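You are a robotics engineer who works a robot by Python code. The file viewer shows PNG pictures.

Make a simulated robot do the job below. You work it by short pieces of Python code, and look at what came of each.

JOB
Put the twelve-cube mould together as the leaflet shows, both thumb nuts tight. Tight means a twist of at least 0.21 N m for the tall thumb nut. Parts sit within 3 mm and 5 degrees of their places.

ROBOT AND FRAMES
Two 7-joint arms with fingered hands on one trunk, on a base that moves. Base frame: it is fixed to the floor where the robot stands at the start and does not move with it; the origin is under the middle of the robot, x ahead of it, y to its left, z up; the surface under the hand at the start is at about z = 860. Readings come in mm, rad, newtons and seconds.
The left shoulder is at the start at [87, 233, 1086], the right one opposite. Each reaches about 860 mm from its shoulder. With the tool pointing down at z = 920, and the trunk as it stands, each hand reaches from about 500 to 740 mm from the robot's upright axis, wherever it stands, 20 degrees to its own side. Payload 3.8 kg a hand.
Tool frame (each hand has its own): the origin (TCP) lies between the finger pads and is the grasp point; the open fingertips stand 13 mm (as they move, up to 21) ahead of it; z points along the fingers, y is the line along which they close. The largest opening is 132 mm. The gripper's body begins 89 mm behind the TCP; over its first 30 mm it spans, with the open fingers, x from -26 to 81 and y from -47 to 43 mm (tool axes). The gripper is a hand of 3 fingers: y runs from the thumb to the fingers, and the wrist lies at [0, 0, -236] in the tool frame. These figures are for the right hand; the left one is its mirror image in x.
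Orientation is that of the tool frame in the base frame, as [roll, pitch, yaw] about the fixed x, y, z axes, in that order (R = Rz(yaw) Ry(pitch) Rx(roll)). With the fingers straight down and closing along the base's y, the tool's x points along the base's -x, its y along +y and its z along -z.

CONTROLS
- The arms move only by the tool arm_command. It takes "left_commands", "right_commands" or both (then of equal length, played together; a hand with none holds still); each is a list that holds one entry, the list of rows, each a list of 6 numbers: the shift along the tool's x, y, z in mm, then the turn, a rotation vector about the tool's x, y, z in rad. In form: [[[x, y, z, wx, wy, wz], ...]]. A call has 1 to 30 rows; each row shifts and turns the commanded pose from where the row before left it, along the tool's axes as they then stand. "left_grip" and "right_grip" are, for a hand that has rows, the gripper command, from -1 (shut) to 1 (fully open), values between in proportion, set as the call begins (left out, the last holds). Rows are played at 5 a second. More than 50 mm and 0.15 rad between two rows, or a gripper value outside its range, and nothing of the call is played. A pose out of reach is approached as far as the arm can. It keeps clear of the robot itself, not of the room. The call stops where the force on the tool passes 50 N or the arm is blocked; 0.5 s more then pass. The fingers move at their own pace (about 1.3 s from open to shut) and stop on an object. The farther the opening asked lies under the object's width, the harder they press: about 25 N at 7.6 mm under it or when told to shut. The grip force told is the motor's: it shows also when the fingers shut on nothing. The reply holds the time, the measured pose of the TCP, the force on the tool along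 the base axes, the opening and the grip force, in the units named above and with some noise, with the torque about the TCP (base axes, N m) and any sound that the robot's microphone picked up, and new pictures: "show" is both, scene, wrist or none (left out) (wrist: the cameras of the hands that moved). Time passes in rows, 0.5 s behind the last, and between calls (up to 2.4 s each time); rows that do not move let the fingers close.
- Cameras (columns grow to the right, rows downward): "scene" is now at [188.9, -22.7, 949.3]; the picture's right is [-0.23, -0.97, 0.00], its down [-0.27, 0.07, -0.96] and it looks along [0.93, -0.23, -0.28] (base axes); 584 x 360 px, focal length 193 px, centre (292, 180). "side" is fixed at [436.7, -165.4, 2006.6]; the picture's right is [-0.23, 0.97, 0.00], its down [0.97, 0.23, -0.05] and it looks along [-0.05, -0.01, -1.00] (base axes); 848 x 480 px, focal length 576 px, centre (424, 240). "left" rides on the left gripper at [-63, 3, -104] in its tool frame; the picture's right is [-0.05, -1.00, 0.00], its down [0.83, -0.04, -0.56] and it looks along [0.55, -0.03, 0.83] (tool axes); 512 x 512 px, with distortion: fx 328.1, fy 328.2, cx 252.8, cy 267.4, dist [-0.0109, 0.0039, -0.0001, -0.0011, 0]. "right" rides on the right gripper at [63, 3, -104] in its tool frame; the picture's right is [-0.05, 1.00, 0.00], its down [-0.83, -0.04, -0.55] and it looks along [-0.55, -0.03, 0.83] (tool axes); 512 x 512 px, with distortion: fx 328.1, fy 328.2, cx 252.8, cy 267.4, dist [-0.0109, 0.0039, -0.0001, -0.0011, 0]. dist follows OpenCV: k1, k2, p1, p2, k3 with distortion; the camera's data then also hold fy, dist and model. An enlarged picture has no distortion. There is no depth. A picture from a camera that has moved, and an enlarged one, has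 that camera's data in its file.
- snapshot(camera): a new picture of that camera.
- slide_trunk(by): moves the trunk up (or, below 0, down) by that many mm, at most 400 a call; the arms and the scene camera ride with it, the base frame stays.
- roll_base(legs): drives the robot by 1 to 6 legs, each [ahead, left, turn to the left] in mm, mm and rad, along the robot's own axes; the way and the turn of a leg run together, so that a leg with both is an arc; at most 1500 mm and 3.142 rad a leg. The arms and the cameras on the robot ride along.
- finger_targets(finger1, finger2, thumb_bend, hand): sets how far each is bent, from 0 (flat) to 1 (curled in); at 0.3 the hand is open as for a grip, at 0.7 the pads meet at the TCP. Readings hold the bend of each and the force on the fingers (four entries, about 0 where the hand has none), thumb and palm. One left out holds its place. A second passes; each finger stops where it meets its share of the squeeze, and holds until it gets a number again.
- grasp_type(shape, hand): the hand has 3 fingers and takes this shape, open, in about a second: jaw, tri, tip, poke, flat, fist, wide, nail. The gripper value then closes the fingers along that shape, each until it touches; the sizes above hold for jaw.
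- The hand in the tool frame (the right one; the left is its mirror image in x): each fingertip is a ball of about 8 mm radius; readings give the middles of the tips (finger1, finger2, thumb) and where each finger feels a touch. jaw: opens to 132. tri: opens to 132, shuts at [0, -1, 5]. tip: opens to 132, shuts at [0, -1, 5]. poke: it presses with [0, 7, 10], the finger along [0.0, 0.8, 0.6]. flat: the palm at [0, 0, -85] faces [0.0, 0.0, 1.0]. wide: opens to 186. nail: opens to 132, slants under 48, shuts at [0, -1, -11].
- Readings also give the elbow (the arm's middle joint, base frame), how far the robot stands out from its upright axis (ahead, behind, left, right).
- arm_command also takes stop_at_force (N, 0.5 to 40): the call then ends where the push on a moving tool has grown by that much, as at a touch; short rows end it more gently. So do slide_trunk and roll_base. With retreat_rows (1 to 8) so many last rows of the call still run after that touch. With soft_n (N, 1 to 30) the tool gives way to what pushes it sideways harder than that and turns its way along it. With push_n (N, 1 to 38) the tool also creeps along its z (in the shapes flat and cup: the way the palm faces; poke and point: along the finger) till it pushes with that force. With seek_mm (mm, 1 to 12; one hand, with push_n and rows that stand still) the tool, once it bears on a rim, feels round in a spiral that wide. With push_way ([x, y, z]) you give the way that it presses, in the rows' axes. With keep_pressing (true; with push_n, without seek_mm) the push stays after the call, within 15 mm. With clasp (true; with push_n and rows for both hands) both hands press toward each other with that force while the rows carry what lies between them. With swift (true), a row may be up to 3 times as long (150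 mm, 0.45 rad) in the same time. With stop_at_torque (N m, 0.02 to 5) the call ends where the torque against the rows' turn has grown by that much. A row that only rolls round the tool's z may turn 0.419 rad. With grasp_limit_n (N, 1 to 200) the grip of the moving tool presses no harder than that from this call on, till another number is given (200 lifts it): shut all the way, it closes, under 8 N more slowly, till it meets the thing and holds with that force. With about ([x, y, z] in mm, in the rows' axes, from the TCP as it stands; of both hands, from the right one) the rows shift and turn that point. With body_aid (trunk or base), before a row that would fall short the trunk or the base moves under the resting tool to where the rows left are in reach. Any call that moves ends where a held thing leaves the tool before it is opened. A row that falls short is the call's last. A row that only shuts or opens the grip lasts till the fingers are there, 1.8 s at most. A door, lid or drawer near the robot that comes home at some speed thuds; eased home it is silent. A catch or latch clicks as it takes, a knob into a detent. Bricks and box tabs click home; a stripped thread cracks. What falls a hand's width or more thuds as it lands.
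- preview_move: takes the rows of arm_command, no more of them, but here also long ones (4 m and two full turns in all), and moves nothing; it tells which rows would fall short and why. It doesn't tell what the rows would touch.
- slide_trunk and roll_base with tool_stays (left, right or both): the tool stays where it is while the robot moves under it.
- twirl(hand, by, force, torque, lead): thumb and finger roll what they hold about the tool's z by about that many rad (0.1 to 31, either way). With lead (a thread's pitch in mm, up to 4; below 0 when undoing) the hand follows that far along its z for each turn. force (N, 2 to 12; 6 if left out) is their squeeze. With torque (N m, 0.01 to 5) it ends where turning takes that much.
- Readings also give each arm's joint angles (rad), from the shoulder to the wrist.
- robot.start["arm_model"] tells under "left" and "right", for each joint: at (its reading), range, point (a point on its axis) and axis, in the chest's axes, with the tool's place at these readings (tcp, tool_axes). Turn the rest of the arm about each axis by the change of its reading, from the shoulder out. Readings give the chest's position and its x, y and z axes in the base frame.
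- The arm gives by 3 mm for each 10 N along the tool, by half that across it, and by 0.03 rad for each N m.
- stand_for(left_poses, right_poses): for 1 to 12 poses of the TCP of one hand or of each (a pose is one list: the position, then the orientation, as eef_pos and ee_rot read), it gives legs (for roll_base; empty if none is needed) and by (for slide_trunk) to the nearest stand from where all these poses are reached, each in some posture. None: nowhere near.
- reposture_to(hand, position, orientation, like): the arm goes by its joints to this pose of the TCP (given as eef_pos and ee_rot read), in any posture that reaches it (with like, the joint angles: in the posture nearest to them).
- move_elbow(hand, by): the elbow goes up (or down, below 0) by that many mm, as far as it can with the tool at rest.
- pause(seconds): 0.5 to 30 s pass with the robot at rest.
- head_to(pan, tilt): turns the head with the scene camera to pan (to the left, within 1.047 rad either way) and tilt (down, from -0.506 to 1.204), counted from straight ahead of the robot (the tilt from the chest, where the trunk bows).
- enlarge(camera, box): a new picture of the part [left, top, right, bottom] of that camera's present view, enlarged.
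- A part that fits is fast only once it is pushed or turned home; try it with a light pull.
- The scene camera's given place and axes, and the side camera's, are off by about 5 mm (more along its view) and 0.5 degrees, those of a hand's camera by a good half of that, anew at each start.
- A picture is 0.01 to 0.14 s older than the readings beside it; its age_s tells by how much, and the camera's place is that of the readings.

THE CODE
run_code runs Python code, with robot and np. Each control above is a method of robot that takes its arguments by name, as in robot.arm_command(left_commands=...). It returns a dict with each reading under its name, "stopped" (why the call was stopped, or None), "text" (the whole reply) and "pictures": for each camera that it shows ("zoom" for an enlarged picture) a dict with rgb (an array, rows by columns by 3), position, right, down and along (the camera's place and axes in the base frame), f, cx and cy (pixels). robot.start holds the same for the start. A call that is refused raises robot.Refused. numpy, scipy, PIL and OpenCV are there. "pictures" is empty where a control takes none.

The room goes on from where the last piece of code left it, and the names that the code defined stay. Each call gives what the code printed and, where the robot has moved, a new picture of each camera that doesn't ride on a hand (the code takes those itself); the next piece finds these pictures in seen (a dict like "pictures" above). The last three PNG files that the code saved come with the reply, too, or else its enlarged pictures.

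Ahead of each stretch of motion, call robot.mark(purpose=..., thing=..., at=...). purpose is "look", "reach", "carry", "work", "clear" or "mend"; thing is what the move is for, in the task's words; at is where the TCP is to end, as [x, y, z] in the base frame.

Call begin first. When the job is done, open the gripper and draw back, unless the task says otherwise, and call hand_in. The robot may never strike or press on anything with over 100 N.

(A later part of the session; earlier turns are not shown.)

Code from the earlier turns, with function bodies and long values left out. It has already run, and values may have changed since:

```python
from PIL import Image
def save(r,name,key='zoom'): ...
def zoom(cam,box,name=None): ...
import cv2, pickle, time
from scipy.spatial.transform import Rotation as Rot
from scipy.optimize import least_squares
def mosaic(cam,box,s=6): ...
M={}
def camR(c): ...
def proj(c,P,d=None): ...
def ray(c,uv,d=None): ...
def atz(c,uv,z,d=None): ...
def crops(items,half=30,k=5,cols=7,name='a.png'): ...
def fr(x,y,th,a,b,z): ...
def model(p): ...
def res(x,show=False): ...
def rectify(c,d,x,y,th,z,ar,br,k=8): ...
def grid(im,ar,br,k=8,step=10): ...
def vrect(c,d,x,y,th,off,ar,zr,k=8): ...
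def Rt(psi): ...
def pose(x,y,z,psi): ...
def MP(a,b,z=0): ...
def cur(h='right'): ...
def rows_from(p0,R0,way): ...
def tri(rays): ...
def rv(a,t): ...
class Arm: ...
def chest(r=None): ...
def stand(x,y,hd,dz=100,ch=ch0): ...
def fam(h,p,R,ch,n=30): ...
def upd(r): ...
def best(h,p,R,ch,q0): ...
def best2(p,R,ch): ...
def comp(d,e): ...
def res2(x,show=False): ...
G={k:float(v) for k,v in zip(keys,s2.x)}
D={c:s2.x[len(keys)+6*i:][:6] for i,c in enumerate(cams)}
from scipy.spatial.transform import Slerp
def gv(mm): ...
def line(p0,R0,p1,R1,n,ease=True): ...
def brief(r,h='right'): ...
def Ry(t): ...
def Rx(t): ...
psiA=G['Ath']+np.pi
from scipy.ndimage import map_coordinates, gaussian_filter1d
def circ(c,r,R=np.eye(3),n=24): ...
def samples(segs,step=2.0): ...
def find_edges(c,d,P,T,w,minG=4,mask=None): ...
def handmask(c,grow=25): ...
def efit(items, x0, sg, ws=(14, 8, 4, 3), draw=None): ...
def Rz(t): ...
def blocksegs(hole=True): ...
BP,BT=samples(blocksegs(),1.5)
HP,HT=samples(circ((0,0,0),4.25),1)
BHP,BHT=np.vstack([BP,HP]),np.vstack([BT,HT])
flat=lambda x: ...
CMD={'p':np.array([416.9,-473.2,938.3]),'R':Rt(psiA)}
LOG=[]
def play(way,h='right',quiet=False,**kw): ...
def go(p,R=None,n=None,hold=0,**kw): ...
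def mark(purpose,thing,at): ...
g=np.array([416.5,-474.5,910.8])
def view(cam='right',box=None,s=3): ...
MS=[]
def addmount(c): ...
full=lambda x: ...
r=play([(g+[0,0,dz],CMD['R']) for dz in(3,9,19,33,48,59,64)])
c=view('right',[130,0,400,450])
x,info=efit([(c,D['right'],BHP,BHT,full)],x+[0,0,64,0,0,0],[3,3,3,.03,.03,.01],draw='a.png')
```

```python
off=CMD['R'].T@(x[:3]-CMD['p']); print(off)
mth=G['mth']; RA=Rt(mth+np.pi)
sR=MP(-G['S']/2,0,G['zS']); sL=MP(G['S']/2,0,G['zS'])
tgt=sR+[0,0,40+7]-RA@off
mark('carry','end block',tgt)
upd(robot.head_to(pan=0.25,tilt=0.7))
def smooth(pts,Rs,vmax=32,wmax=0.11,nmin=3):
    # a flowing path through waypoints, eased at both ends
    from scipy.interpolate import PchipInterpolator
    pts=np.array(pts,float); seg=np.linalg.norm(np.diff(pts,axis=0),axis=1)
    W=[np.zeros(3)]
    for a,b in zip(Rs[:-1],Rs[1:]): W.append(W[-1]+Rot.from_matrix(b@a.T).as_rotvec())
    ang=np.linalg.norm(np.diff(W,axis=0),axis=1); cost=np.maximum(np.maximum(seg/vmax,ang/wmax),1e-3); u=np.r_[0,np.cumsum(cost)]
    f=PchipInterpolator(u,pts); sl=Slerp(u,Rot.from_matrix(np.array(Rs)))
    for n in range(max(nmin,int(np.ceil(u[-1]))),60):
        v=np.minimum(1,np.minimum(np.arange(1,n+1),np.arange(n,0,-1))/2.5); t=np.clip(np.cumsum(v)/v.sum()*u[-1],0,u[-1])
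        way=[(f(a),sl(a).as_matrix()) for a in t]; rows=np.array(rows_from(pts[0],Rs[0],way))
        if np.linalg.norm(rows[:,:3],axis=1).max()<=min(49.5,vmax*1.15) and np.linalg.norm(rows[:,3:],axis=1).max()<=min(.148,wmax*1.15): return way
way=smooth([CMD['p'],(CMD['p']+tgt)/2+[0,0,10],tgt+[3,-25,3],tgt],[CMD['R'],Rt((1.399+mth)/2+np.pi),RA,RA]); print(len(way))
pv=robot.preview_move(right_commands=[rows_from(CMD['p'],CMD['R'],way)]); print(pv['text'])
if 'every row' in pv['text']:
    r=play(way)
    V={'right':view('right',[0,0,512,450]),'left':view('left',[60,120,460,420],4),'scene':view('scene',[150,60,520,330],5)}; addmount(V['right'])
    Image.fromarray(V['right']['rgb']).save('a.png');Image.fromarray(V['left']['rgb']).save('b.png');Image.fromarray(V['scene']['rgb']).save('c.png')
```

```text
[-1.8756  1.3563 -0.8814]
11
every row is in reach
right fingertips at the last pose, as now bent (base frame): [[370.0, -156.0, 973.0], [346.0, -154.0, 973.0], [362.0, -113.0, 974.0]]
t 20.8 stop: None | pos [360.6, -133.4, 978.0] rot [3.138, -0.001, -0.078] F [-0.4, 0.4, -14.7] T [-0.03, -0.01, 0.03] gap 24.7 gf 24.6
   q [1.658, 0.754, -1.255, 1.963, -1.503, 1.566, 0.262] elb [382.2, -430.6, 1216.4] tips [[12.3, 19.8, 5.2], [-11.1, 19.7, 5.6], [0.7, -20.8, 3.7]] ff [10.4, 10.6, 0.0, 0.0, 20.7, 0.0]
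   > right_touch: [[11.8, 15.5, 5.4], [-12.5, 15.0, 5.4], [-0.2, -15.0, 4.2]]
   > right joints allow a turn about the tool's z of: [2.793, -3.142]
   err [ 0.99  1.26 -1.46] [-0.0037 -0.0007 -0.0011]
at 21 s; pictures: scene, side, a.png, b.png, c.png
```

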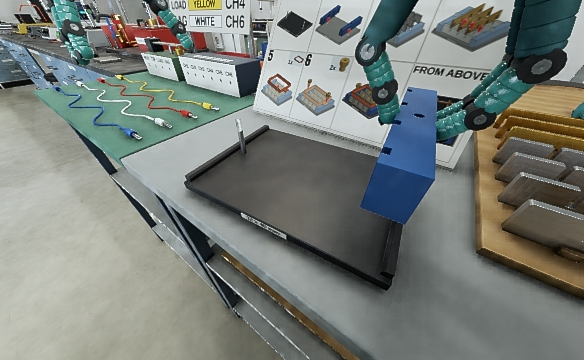

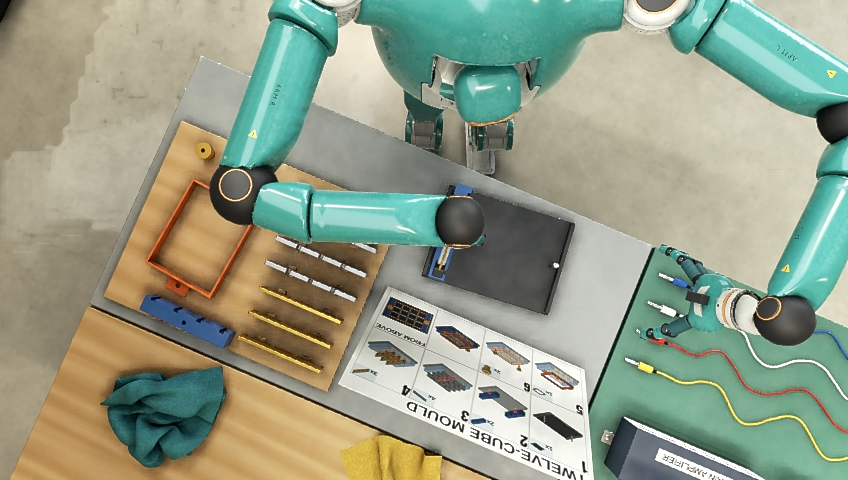

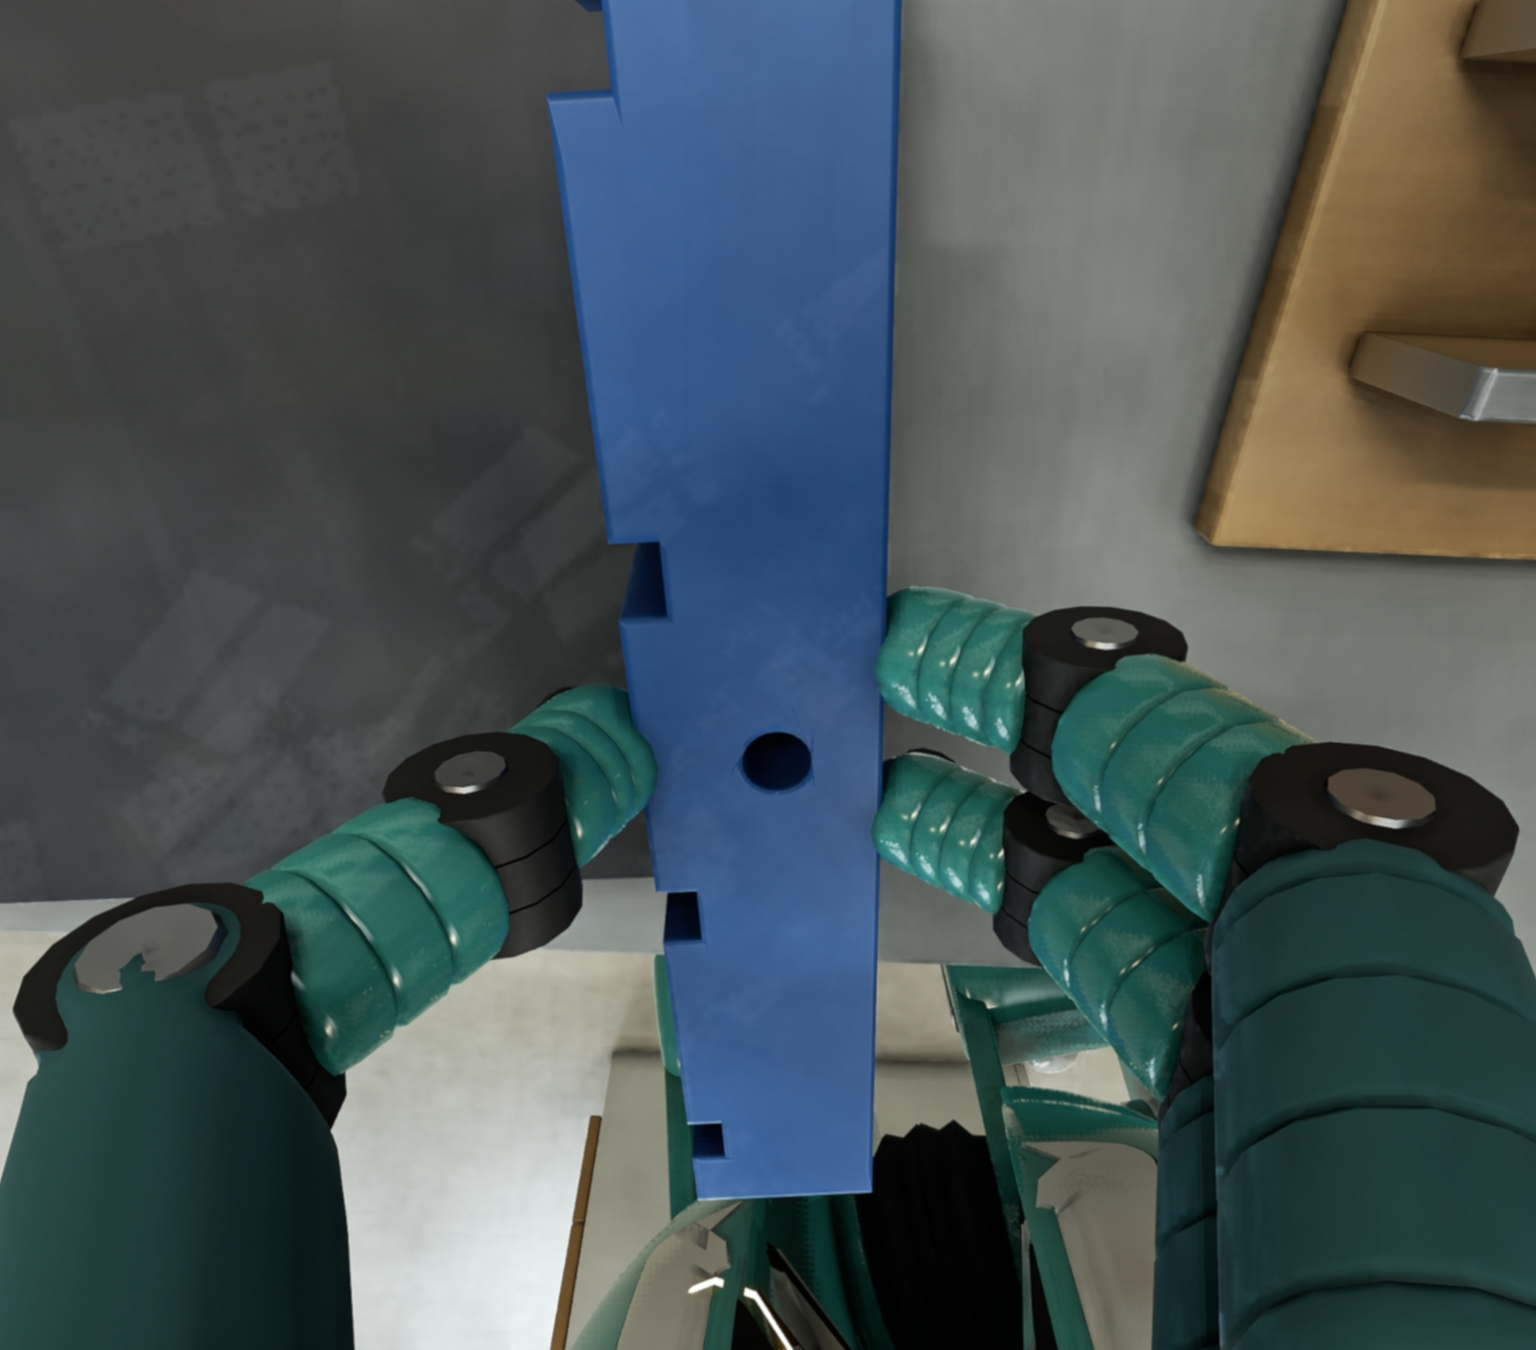

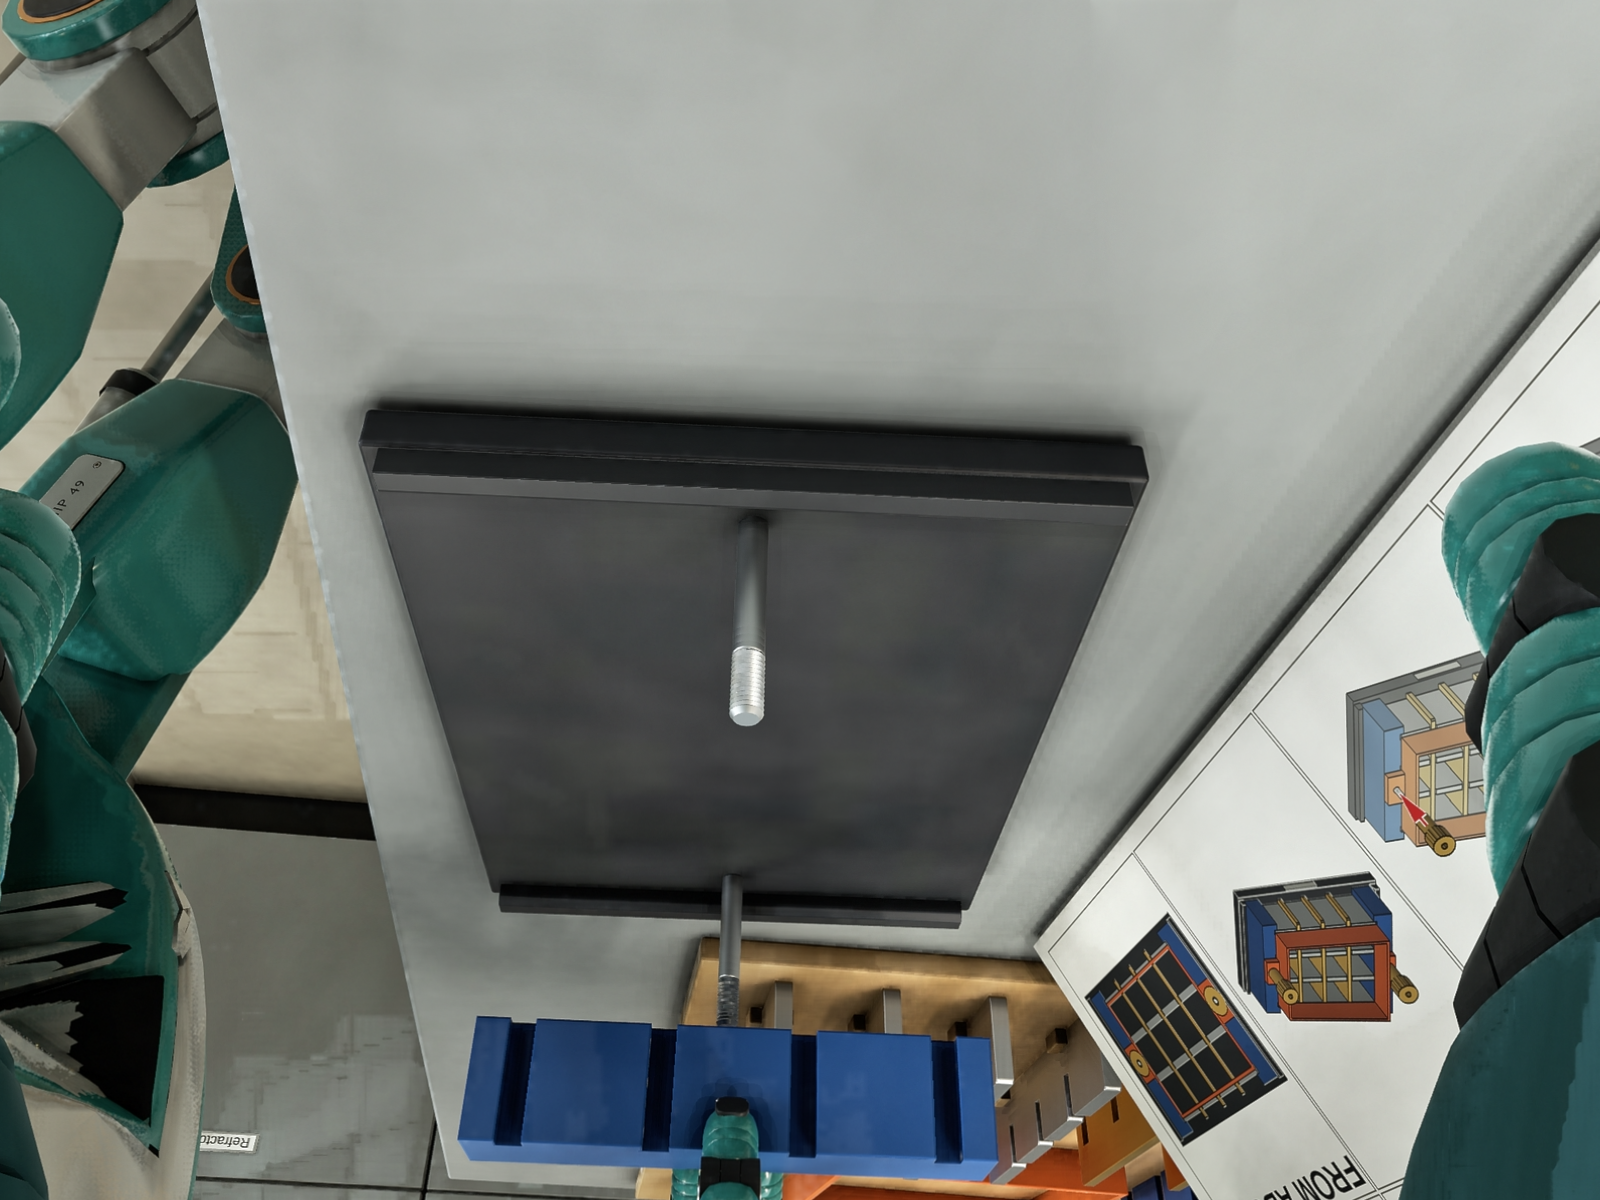

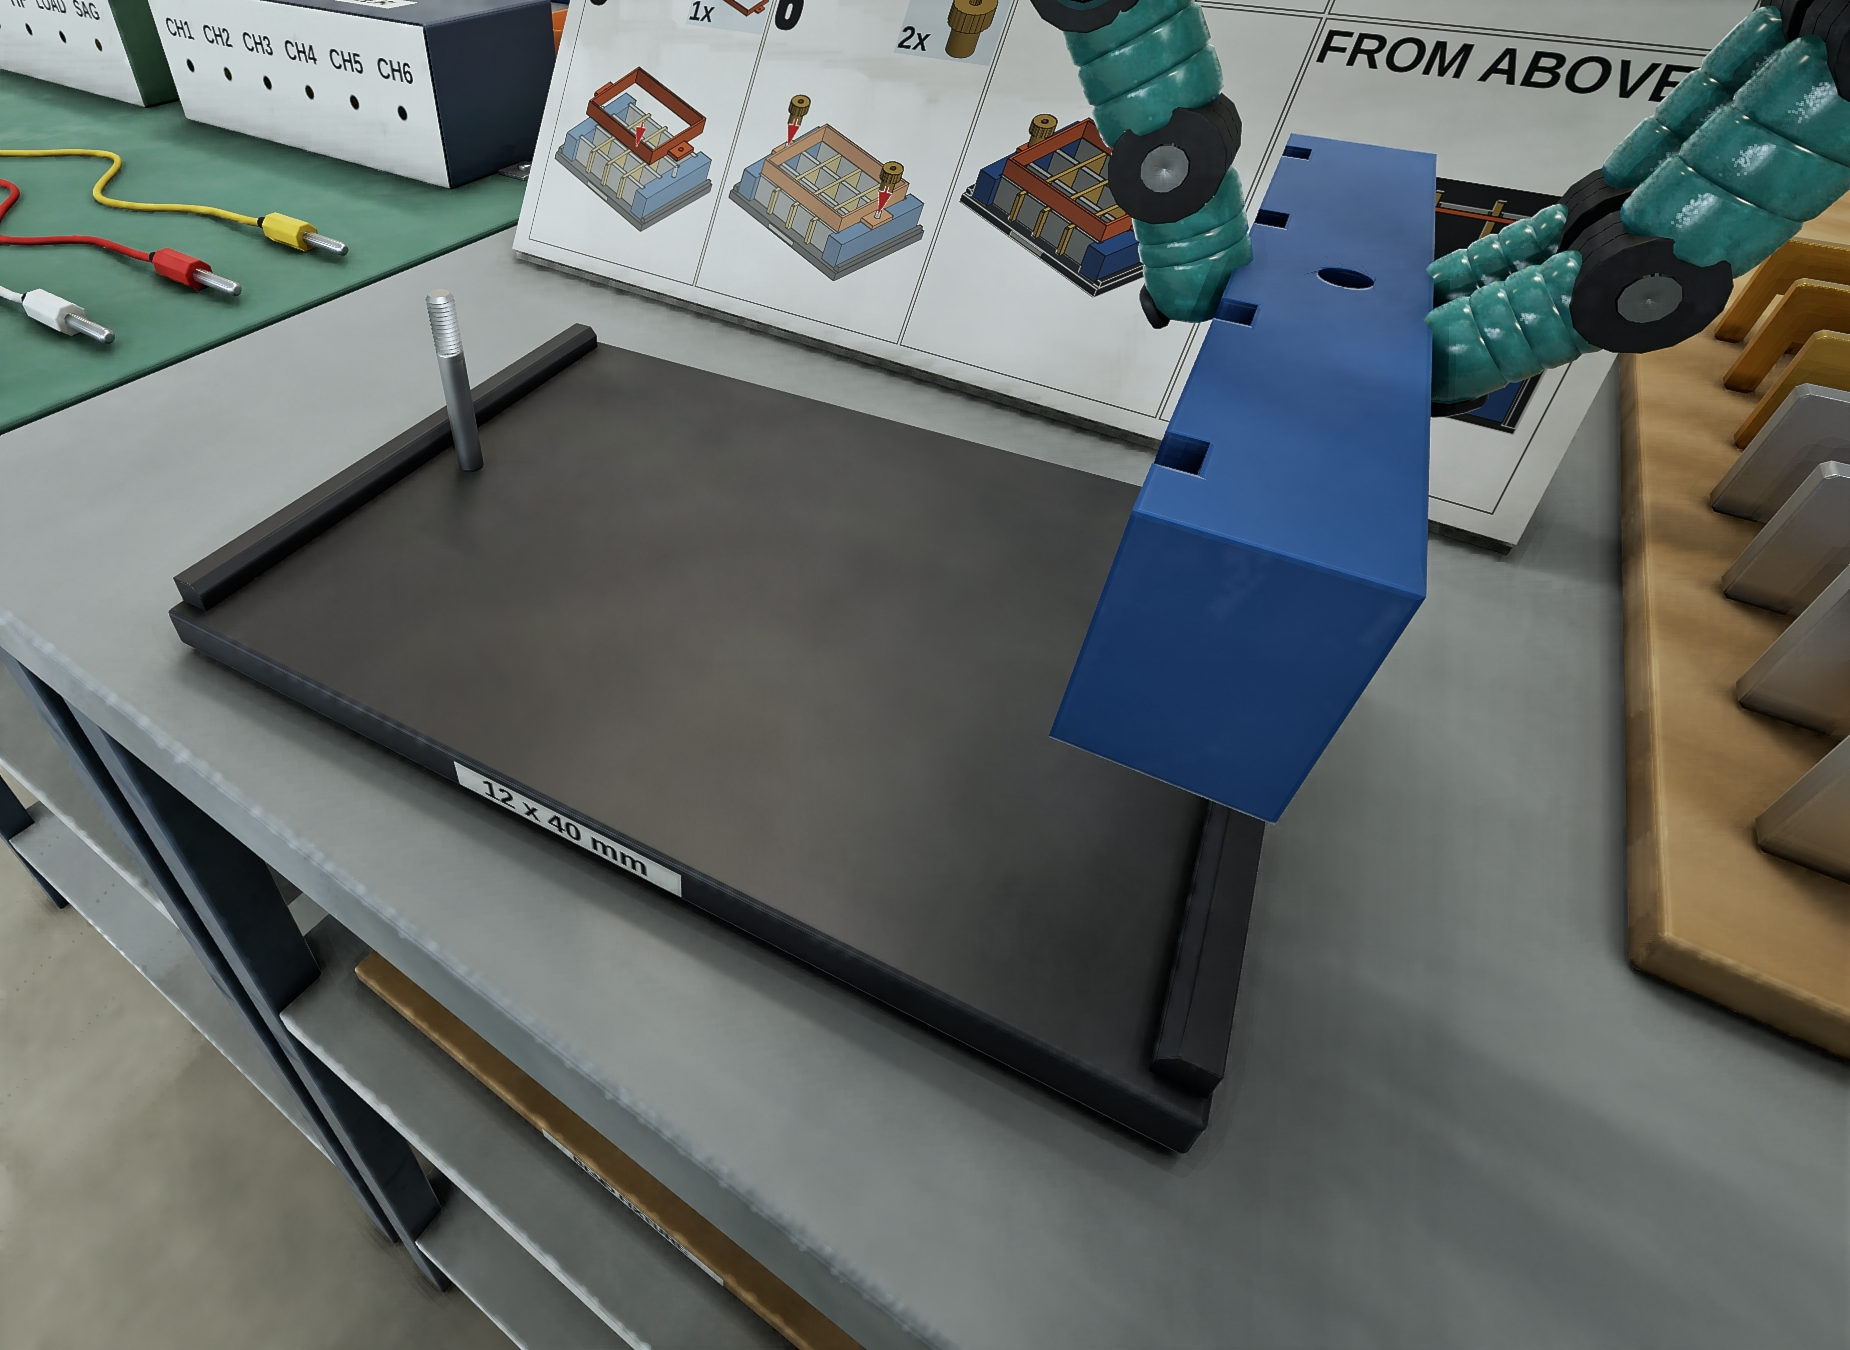

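```python
def boxedges(lo,hi,m=1.0):
    out=[]
    for ax in range(3):
        o=[k for k in range(3) if k!=ax]
        for u in (lo[o[0]],hi[o[0]]):
            for v in (lo[o[1]],hi[o[1]]):
                a=np.zeros(3);b=np.zeros(3);a[ax]=lo[ax]+m;b[ax]=hi[ax]-m;a[o[0]]=b[o[0]]=u;a[o[1]]=b[o[1]]=v; out.append((a,b))
    return out
def prism(poly,axis,h0,h1,m=0.7,vert=None):
    # outline in the two other axes, extruded along axis
    o=[k for k in range(3) if k!=axis]; out=[]
    def P(p,h): a=np.zeros(3); a[o]=p; a[axis]=h; return a
    for i,p in enumerate(poly):
        q=np.array(poly[(i+1)%len(poly)],float); p=np.array(p,float); L=np.linalg.norm(q-p)
        if L>2*m+1:
            u=(q-p)/L
            for h in(h0,h1): out.append((P(p+m*u,h),P(q-m*u,h)))
        if vert is None or vert[i]: out.append((P(p,h0+m),P(p,h1-m)))
    return out
class Part:
    def __init__(s,boxes,segs,cyl=(),step=2.0):
        s.boxes=[(np.array(a,float),np.array(b,float)) for a,b in boxes]; s.P,s.T=samples(segs,step); s.cyl=cyl
    def pts(s,o):
        P,T=[s.P],[s.T]
        for cx,cy,r,z0,z1 in s.cyl:
            v=np.array([o[0]-cx,o[1]-cy]); d=np.linalg.norm(v); a=np.arctan2(v[1],v[0]); b=np.arccos(min(r/d,1))
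            for k in(-1,1):
                x,y=cx+r*np.cos(a+k*b),cy+r*np.sin(a+k*b); p,t=samples([((x,y,z0),(x,y,z1))],1.0); P.append(p);T.append(t)
        return np.vstack(P),np.vstack(T)
def PT(x): return np.array(x[:3],float),Rz(x[3])@Rot.from_rotvec([x[4],x[5],0]).as_matrix()   # tilts about the part's own axes
def hidden(o,Pw,parts,shr=0.25):
    hid=np.zeros(len(Pw),bool)
    for part,x in parts:
        t,R=PT(x); ol=(o-t)@R; dl=(Pw-t)@R-ol; dl[np.abs(dl)<1e-9]=1e-9
        for lo,hi in part.boxes:
            t0=(lo+shr-ol)/dl;t1=(hi-shr-ol)/dl; tn=np.minimum(t0,t1).max(1);tf=np.maximum(t0,t1).min(1); hid|=(tn<tf)&(tn<1)&(tf>0)
    return hid
def mkblock(ao=12.9,ai=17.0,gd=11.6,hw=4.35,L=87.9):
    poly=[(-ao,L),(-ao,-L),(ai,-L)]
    for g in(-72,-24,24,72): poly+=[(ai,g-hw),(gd,g-hw),(gd,g+hw),(ai,g+hw)]
    poly+=[(ai,L)]
    e=[-L]+[g+k*hw for g in(-72,-24,24,72) for k in(-1,1)]+[L]
    boxes=[((-ao,-L,-40),(gd,L,0))]+[((gd-2,e[i],-40),(ai,e[i+1],0)) for i in range(0,10,2)]
    return Part(boxes,prism(poly,2,-40,0)+circ((0,0,0),4.25))
def mkbase(S=211.8,Ro=128.9,Rl=89.9,Hr=7.8,La=130,Wb=94,Hs=56.7):
    boxes=[((-La,-Wb,-12),(La,Wb,0))]; segs=[]
    for k in(-1,1):
        segs+=[((-La+3,k*Wb,-.3),(La-3,k*Wb,-.3)),((k*Ro,-Rl+1,Hr),(k*Ro,Rl-1,Hr))]
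        for j in(-1,1): segs+=[((k*Ro,j*Rl,Hr-1),(k*Ro,j*Rl,1)),((k*(Ro-.7),j*Rl,Hr),(k*(Ro-6),j*Rl,Hr))]
        boxes+=[((min(k*Ro,k*(Ro-7)),-Rl,-1),(max(k*Ro,k*(Ro-7)),Rl,Hr)),((k*S/2-2.9,-2.9,0),(k*S/2+2.9,2.9,Hs-1))]
        segs+=circ((k*S/2,0,Hs),2.85,n=16)
    return Part(boxes,segs,[(k*S/2,0,4.0,3,36) for k in(-1,1)],step=2.5)
PB=mkblock()
def wfit(views,parts,camsig=None,ws=(16,10,6,4,3),draw=None,shape=None,minG=3,H=900):
    # views: {name:picture}; parts: {name:(Part, x6, sigma6 or None)}; every camera gets its own small pose correction
    names=[n for n in parts if parts[n][2] is not None]; vs=list(views)
    x0=np.concatenate([np.array(parts[n][1],float) for n in names]+[views[v].get('d',D[views[v]['cam']]) for v in vs])
    cs=lambda v:(camsig or {}).get(v,[1,1,1,.003,.003,.003])
    sg=np.concatenate([np.array(parts[n][2],float) for n in names]+[cs(v) for v in vs])
    px=lambda x,n: x[6*names.index(n):][:6] if n in names else np.array(parts[n][1],float)
    dx=lambda x,v: x[6*len(names)+6*vs.index(v):][:6]
    x=x0.copy()
    for w in ws:
        E=[]
        for v in vs:
            c=views[v]; d=dx(x,v); o=ray(c,(0,0),d)[0]
            if 'mask' not in c: c['mask']=handmask(c)
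            pl=[(parts[n][0],px(x,n)) for n in parts]; L=[]
            for n in parts:
                t,R=PT(px(x,n)); P,T=parts[n][0].pts((o-t)@R); Pw=P@R.T+t
                k=~hidden(o,Pw,pl)&((Pw-o)@c['along']>20); P,T,Pw=P[k],T[k],Pw[k]
                if len(P): L.append((n,P,T,Pw,T@R.T))
            for n,P,T,Pw,Tw in L:
                e,nn,ok=find_edges(c,d,Pw,Tw,w,minG,c['mask'])
                if ok.any(): E.append((v,n,P[ok],e[ok],nn[ok]))
        def rs(x):
            out=[]
            for v,n,P,e,nn in E:
                t,R=PT(px(x,n)); out.append(((proj(views[v],P@R.T+t,dx(x,v))-e)*nn).sum(1))
            return np.concatenate(out)
        fs=max(w/4,.8)
        for _ in range(5):
            r=rs(x); J=np.array([(rs(x+np.eye(len(x))[i]*sg[i]*1e-3)-r)/1e-3 for i in range(len(x))]).T
            W=1/(1+(r/fs)**2)/ (2.5*fs)**2
            Hh=J.T@(J*W[:,None])+np.eye(len(x)); x=x-sg*np.linalg.solve(Hh,J.T@(W*r)+(x-x0)/sg)
    sd=np.sqrt(np.diag(np.linalg.inv(Hh)))*sg; r=rs(x); i=0; st={}; ims={v:views[v]['rgb'].copy() for v in vs}
    for v,n,P,e,nn in E:
        q=r[i:i+len(P)]; i+=len(P); st[v+':'+n]=(int((np.abs(q)<1.5).sum()),len(q))
        for u,a in zip(e+nn*q[:,None],q): cv2.circle(ims[v],(int(u[0]),int(u[1])),3,(0,255,0) if abs(a)<1.5 else (255,0,255),-1)
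    if draw: Image.fromarray(np.hstack([cv2.resize(m,(int(m.shape[1]*H/m.shape[0]),H),interpolation=cv2.INTER_AREA) for m in ims.values()])).save(draw)
    return {'x':{n:px(x,n) for n in parts},'sd':{n:px(sd,n) for n in names},'d':{v:dx(x,v) for v in vs},'st':st,'cost':float(np.log1p((r/1.0)**2).mean())}
# base dimensions from the rectified overhead view and the hand view
M['side2']=mosaic('side',[410,175,590,325])
Image.fromarray(np.vstack([grid(rectify(M['left'],D['left'],G['mx'],G['my'],mth,G['zB'],(-140,140),(-102,102),6),(-140,140),(-102,102),6)])).save('a.png')
XB=np.array([G['mx'],G['my'],G['zB'],mth,0,0])
old={k:M[k] for k in('left','scene','scene1','left2','side')}; old['l']=V['left']; old['s']=V['scene']
xa=np.r_[CMD['p']+RA@off,mth,0,0]
for Wb in(93,93.5,94,94.5,95):
    f=wfit({k:M[k] for k in('left','scene','scene1','left2','side')},{'base':(mkbase(Wb=Wb),XB,None)},ws=(10,6,4,3),draw='b.png' if Wb==94 else None,H=500); print(Wb,f['cost'],f['st'])
```

```text
93 0.6129163176932662 {'left:base': (276, 346), 'scene:base': (350, 477), 'scene1:base': (253, 350), 'left2:base': (206, 234), 'side:base': (278, 364)}
93.5 0.5231145305094587 {'left:base': (290, 330), 'scene:base': (382, 469), 'scene1:base': (278, 350), 'left2:base': (226, 234), 'side:base': (260, 385)}
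94 0.5891211521575668 {'left:base': (292, 351), 'scene:base': (329, 475), 'scene1:base': (284, 350), 'left2:base': (230, 236), 'side:base': (257, 407)}
94.5 0.5210520012604892 {'left:base': (297, 351), 'scene:base': (343, 464), 'scene1:base': (286, 350), 'left2:base': (227, 237), 'side:base': (305, 402)}
95 0.5427447193382392 {'left:base': (312, 367), 'scene:base': (343, 473), 'scene1:base': (296, 351), 'left2:base': (216, 238), 'side:base': (289, 394)}
at 21 s; pictures: a.png
```

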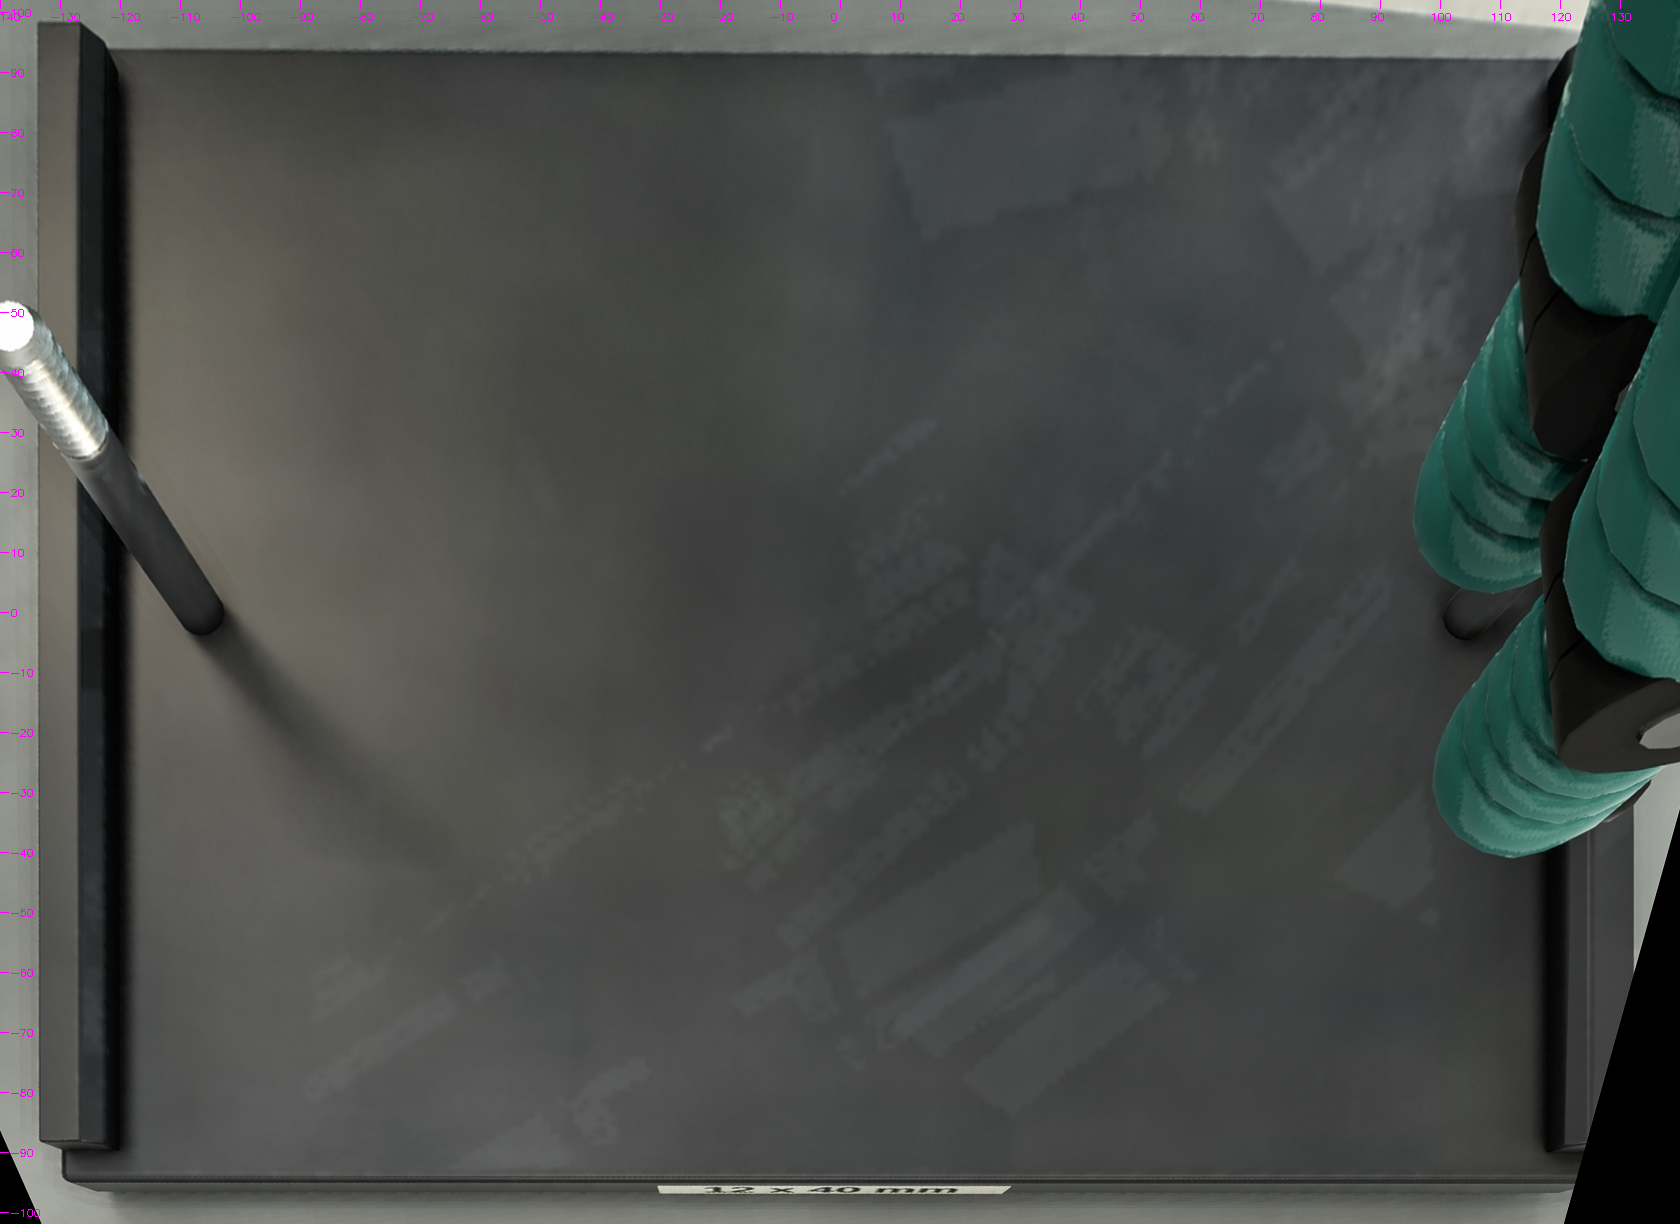

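```python
def mkbase(S=211.8,Ro=128.9,Rl=89.9,Hr=7.8,La=130,Wb=93.8,Hs=56.7,rs=3.8,rt=2.85):
    boxes=[((-La,-Wb,-12),(La,Wb,0))]; segs=[]
    for k in(-1,1):
        segs+=[((-La+3,k*Wb,-.3),(La-3,k*Wb,-.3)),((k*Ro,-Rl+1,Hr),(k*Ro,Rl-1,Hr))]
        for j in(-1,1): segs+=[((k*Ro,j*Rl,Hr-1),(k*Ro,j*Rl,1)),((k*(Ro-.7),j*Rl,Hr),(k*(Ro-6),j*Rl,Hr))]
        boxes+=[((min(k*Ro,k*(Ro-7)),-Rl,-1),(max(k*Ro,k*(Ro-7)),Rl,Hr)),((k*S/2-2.5,-2.5,0),(k*S/2+2.5,2.5,Hs-1))]
        segs+=circ((k*S/2,0,Hs),rt,n=16)
    return Part(boxes,segs,[(k*S/2,0,rs,3,36) for k in(-1,1)],step=2.5)
BD=dict(S=211.8,Ro=128.9,Rl=89.9,Hr=7.8,Wb=93.8,Hs=56.7,rs=3.8,rt=2.85)
vv={k:M[k] for k in('left','scene','scene1','left2','side2')}
f=wfit(vv,{'base':(mkbase(**BD),XB,None)},ws=(10,6,4,3))
for k in vv: vv[k]['d']=f['d'][k]
for it in range(2):
  for k in BD:
    cs=[wfit(vv,{'base':(mkbase(**{**BD,k:BD[k]+d}),XB,None)},ws=(5,4))['cost'] for d in(-.4,-.2,0,.2,.4)]
    a,b,_=np.polyfit([-.4,-.2,0,.2,.4],cs,2); BD[k]+=float(np.clip(-b/2/a,-.4,.4)) if a>0 else (-.3 if b>0 else .3)
  print({k:round(v,2) for k,v in BD.items()},min(cs))
PBASE=mkbase(**BD)
f=wfit(V,{'base':(PBASE,XB,None),'A':(PB,xa,[3,3,3,.02,.03,.03])},draw='a.png',H=700)
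def inm(x):
    x=np.array(x,float).copy(); x[:3]=Rz(XB[3]).T@(x[:3]-XB[:3]); x[3]-=XB[3]; return x
print(inm(f['x']['A']),f['sd'],f['st'],f['d'])
```

```text
{'S': 212.1, 'Ro': 128.76, 'Rl': 90.1, 'Hr': 7.74, 'Wb': 93.84, 'Hs': 56.7, 'rs': 3.81, 'rt': 3.06} 0.35242467515964354
{'S': 212.03, 'Ro': 128.76, 'Rl': 90.12, 'Hr': 7.7, 'Wb': 93.89, 'Hs': 56.67, 'rs': 3.81, 'rt': 3.04} 0.35247251679526326
[-105.5271   -1.9306  102.0606   -0.001    -0.0085   -0.0213] {'A': array([0.0839, 0.0993, 0.0882, 0.0007, 0.0007, 0.0017])} {'right:base': (23, 27), 'right:A': (160, 173), 'left:base': (468, 494), 'left:A': (507, 560), 'scene:base': (340, 353), 'scene:A': (250, 280)} {'right': array([ 0.1233,  0.2767,  1.1472,  0.0041, -0.0005, -0.0054]), 'left': array([0.5866, 2.7   , 4.1695, 0.0038, 0.0004, 0.0033]), 'scene': array([-1.3642,  1.6466, -3.5369, -0.0004,  0.0001,  0.0031])}
at 21 s; pictures: none, as the robot has not moved
```

```python
def tom(a,b,z,yaw=0,rx=0,ry=0): return np.r_[XB[:3]+Rz(XB[3])@[a,b,z],XB[3]+yaw,rx,ry]
def handfor(xnow,xwant,base=None):
    p,R=base or (CMD['p'],CMD['R']); t0,R0=PT(xnow); t1,R1=PT(xwant); Q=R1@R0.T
    return t1+Q@(p-t0),Q@R
def look(boxes=None):
    b={'right':([60,0,460,450],3),'left':([120,190,400,430],4),'scene':([170,70,470,310],5)}
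    b.update(boxes or {})
    V={k:view(k,*b[k]) for k in b if b[k]}
    for k in V:
        if k in DL: V[k]['d']=DL[k]
    if 'right' in V: addmount(V['right'])
    return V
DL={k:f['d'][k] for k in('left','scene')}
SH=106.0
xw=tom(-SH,0,98.0); p,R=handfor(f['x']['A'],xw)
mark('carry','end block',p)
r=go(p,R,n=2)
V=look()
f=wfit(V,{'base':(PBASE,XB,None),'A':(PB,xw,[3,3,3,.02,.03,.03])},draw='a.png',H=700)
print(inm(f['x']['A']),f['st'],f['d'])
def inhand(f,n,V):
    c=V['right']; d=f['d']['right']; Rc=camR(c); t=c['position']+Rc@d[:3]; Rc=Rc@Rot.from_rotvec(d[3:]).as_matrix()
    m=np.mean(MS,0); Rm=Rot.from_rotvec(m[3:]).as_matrix(); tm=m[:3]+Rm@D['right'][:3]; Rm=Rm@Rot.from_rotvec(D['right'][3:]).as_matrix()
    Rtool=Rc@Rm.T; ptool=t-Rtool@tm; tp,Rp=PT(f['x'][n]); return Rtool.T@(tp-ptool),Rtool.T@Rp,ptool,Rtool
print(inhand(f,'A',V)[:3])
```

```text
t 21.5 stop: None | pos [357.8, -134.4, 973.1] rot [3.118, 0.006, -0.079] F [1.3, 0.1, -15.1] T [0.01, 0.0, 0.01] gap 24.7 gf 24.9
   q [1.658, 0.744, -1.264, 1.957, -1.497, 1.576, 0.265] elb [385.8, -424.0, 1212.1] tips [[12.3, 19.8, 5.2], [-11.1, 19.7, 5.6], [0.7, -20.8, 3.7]] ff [10.4, 10.4, 0.0, 0.1, 20.9, 0.0]
   > right_touch: [[12.4, 15.1, 5.3], [-11.9, 15.4, 4.6], [-0.6, -15.5, 3.6]]
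   > right joints allow a turn about the tool's z of: [2.793, -3.142]
   err [ 0.14  0.56 -2.28] [-0.0025 -0.0023 -0.003 ]
[-106.9176    0.3501   98.2132   -0.0012   -0.0008   -0.0001] {'right:base': (11, 11), 'right:A': (167, 175), 'left:base': (464, 494), 'left:A': (520, 560), 'scene:base': (346, 356), 'scene:A': (242, 281)} {'right': array([-0.4538, -0.4102,  0.6598,  0.0051, -0.0003, -0.0049]), 'left': array([ 0.7683,  2.6524,  4.1728,  0.004 , -0.    ,  0.003 ]), 'scene': array([-1.2825,  1.7973, -3.3906, -0.    , -0.0003,  0.0029])}
(array([-1.7198,  2.0408, -1.0813]), array([[-0.0006, -1.    , -0.0067],
       [-0.9997,  0.0004,  0.0236],
       [-0.0236,  0.0067, -0.9997]]), array([ 359.0704, -135.0625,  973.7671]))
at 22 s; pictures: scene, side
```

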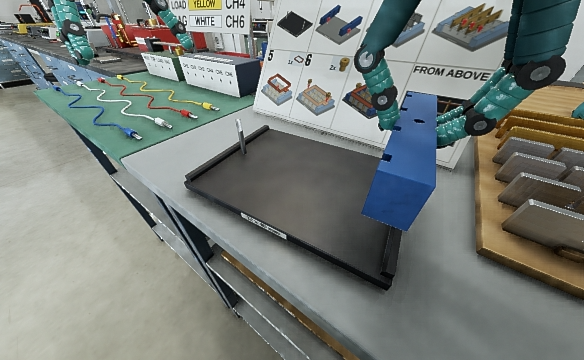

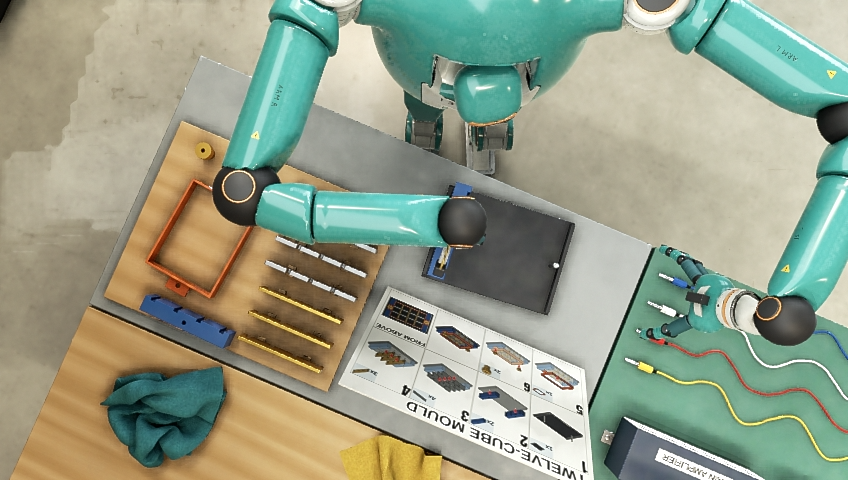

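```python
p1,R1=handfor(f['x']['A'],tom(-SH,0,97.6))
way=[(p1+[0,0,-dz],R1) for dz in(0,2,5,9,14,19,24,29,34,39,44,48,52,55,57.5,59.5,61)]
mark('carry','end block',p1+[0,0,-58])
r=play(way,stop_at_force=9)
V=look()
xg=tom(-SH,0,cur()[0][2]+1.2-XB[2])
f=wfit(V,{'base':(PBASE,XB,None),'A':(PB,xg,[2,2,3,.02,.03,.03])},draw='a.png',H=700)
print(inm(f['x']['A']),f['st']); print(inhand(f,'A',V)[:3])
```

```text
t 25.1 stop: None | pos [357.9, -132.6, 914.8] rot [3.119, 0.005, -0.078] F [0.8, -0.3, -7.4] T [-0.03, 0.02, -0.02] gap 24.7 gf 24.4
   q [1.566, 0.705, -1.339, 1.946, -1.627, 1.504, 0.269] elb [387.5, -422.0, 1181.1] tips [[12.3, 19.8, 5.2], [-11.1, 19.7, 5.6], [0.7, -20.8, 3.7]] ff [10.6, 10.9, 0.0, 0.0, 21.8, 0.0]
   > right_touch: [[11.7, 14.6, 5.1], [-12.8, 15.2, 4.8], [-0.3, -15.0, 4.0]]
   > right joints allow a turn about the tool's z of: [2.793, -3.142]
   err [-0.17  1.48  1.03] [-0.0015 -0.0042 -0.0032]
[-105.6404    0.5685   39.5436   -0.0018   -0.0011    0.0013] {'right:base': (85, 85), 'right:A': (162, 182), 'left:base': (320, 339), 'left:A': (423, 463), 'scene:base': (352, 373), 'scene:A': (262, 267)}
(array([-1.0274,  2.0776, -1.468 ]), array([[-0.    , -1.    , -0.0083],
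       [-0.9998, -0.0001,  0.0192],
       [-0.0192,  0.0083, -0.9998]]), array([ 358.2588, -133.6856,  914.7189]))
at 25 s; pictures: scene, side
```

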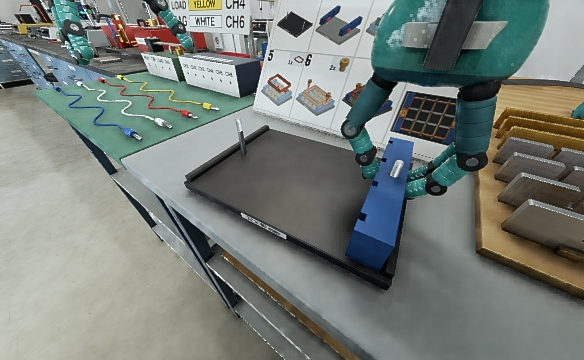

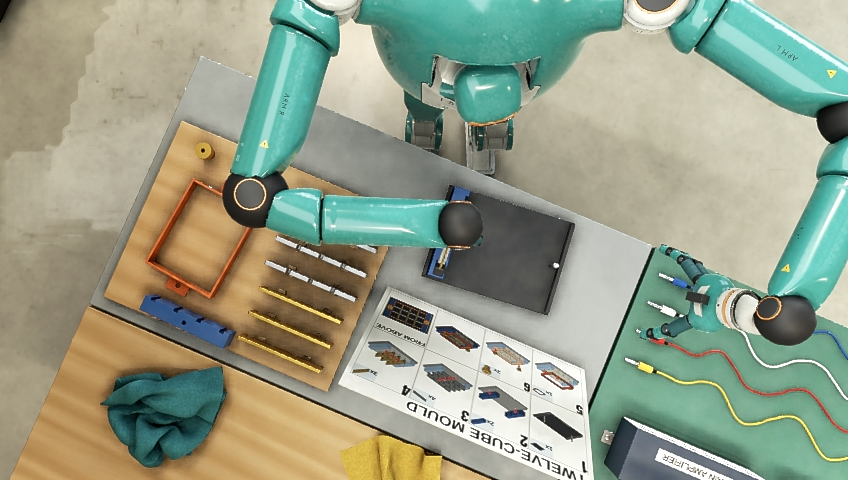

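```python
XA=f['x']['A'].copy()
p0=CMD['p'].copy()
mark('clear','end block',p0+[0,0,45])
r=go(p0,n=1,right_grip=gv(44),quiet=True)
Bc=fr(G['Bx'],G['By'],G['Bth'],2.06,0,0); RB=Rt(G['Bth'])
way=smooth([p0,p0+[0,0,42],[420,-300,985],[590,-540,975],Bc+[0,0,932]],[CMD['R'],Rt(mth+np.pi),Rt(4.0),Rt(3.05),RB],vmax=42,wmax=.128); print(len(way))
pv=robot.preview_move(right_commands=[rows_from(CMD['p'],CMD['R'],way)]); print(pv['text'])
if 'every row' in pv['text']:
    mark('reach','end block',way[-1][0])
    r=play(way)
    c=view('right',[100,0,420,450]); addmount(c); M['preB']=c
    x,info=efit([(c,D['right'],BHP,BHT,flat)],[G['Bx'],G['By'],G['zT']+40,G['Bth']],[3,3,3,.03],draw='a.png'); print(x,info)
```

```text
17
every row is in reach
right fingertips at the last pose, as now bent (base frame): [[601.0, -589.0, 926.0], [606.0, -566.0, 926.0], [664.0, -590.0, 928.0]]
t 31.6 stop: None | pos [633.3, -584.1, 932.5] rot [3.14, -0.008, -1.778] F [-0.4, 0.3, 0.3] T [-0.04, 0.02, 0.02] gap 42.8 gf 0.1
   q [1.388, 1.152, -1.264, 0.712, -1.466, 1.492, 0.258] elb [336.6, -566.1, 1187.9] tips [[11.7, 30.1, 6.5], [-12.0, 29.5, 5.5], [-0.4, -31.4, 4.4]] ff [0.0, 0.0, 0.0, 0.1, 0.0, 0.0]
   > right joints allow a turn about the tool's z of: [2.618, -3.142]
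   err [-0.87 -0.06  0.5 ] [-0.0075  0.0032 -0.0008]
[ 636.1606 -585.4355  913.3777    2.9355] {'n': 259, 'inl': 245, 'med': 0.27, 'sd': array([0.0263, 0.0832, 0.0977, 0.0003])}
at 32 s; pictures: scene, side, a.png
```

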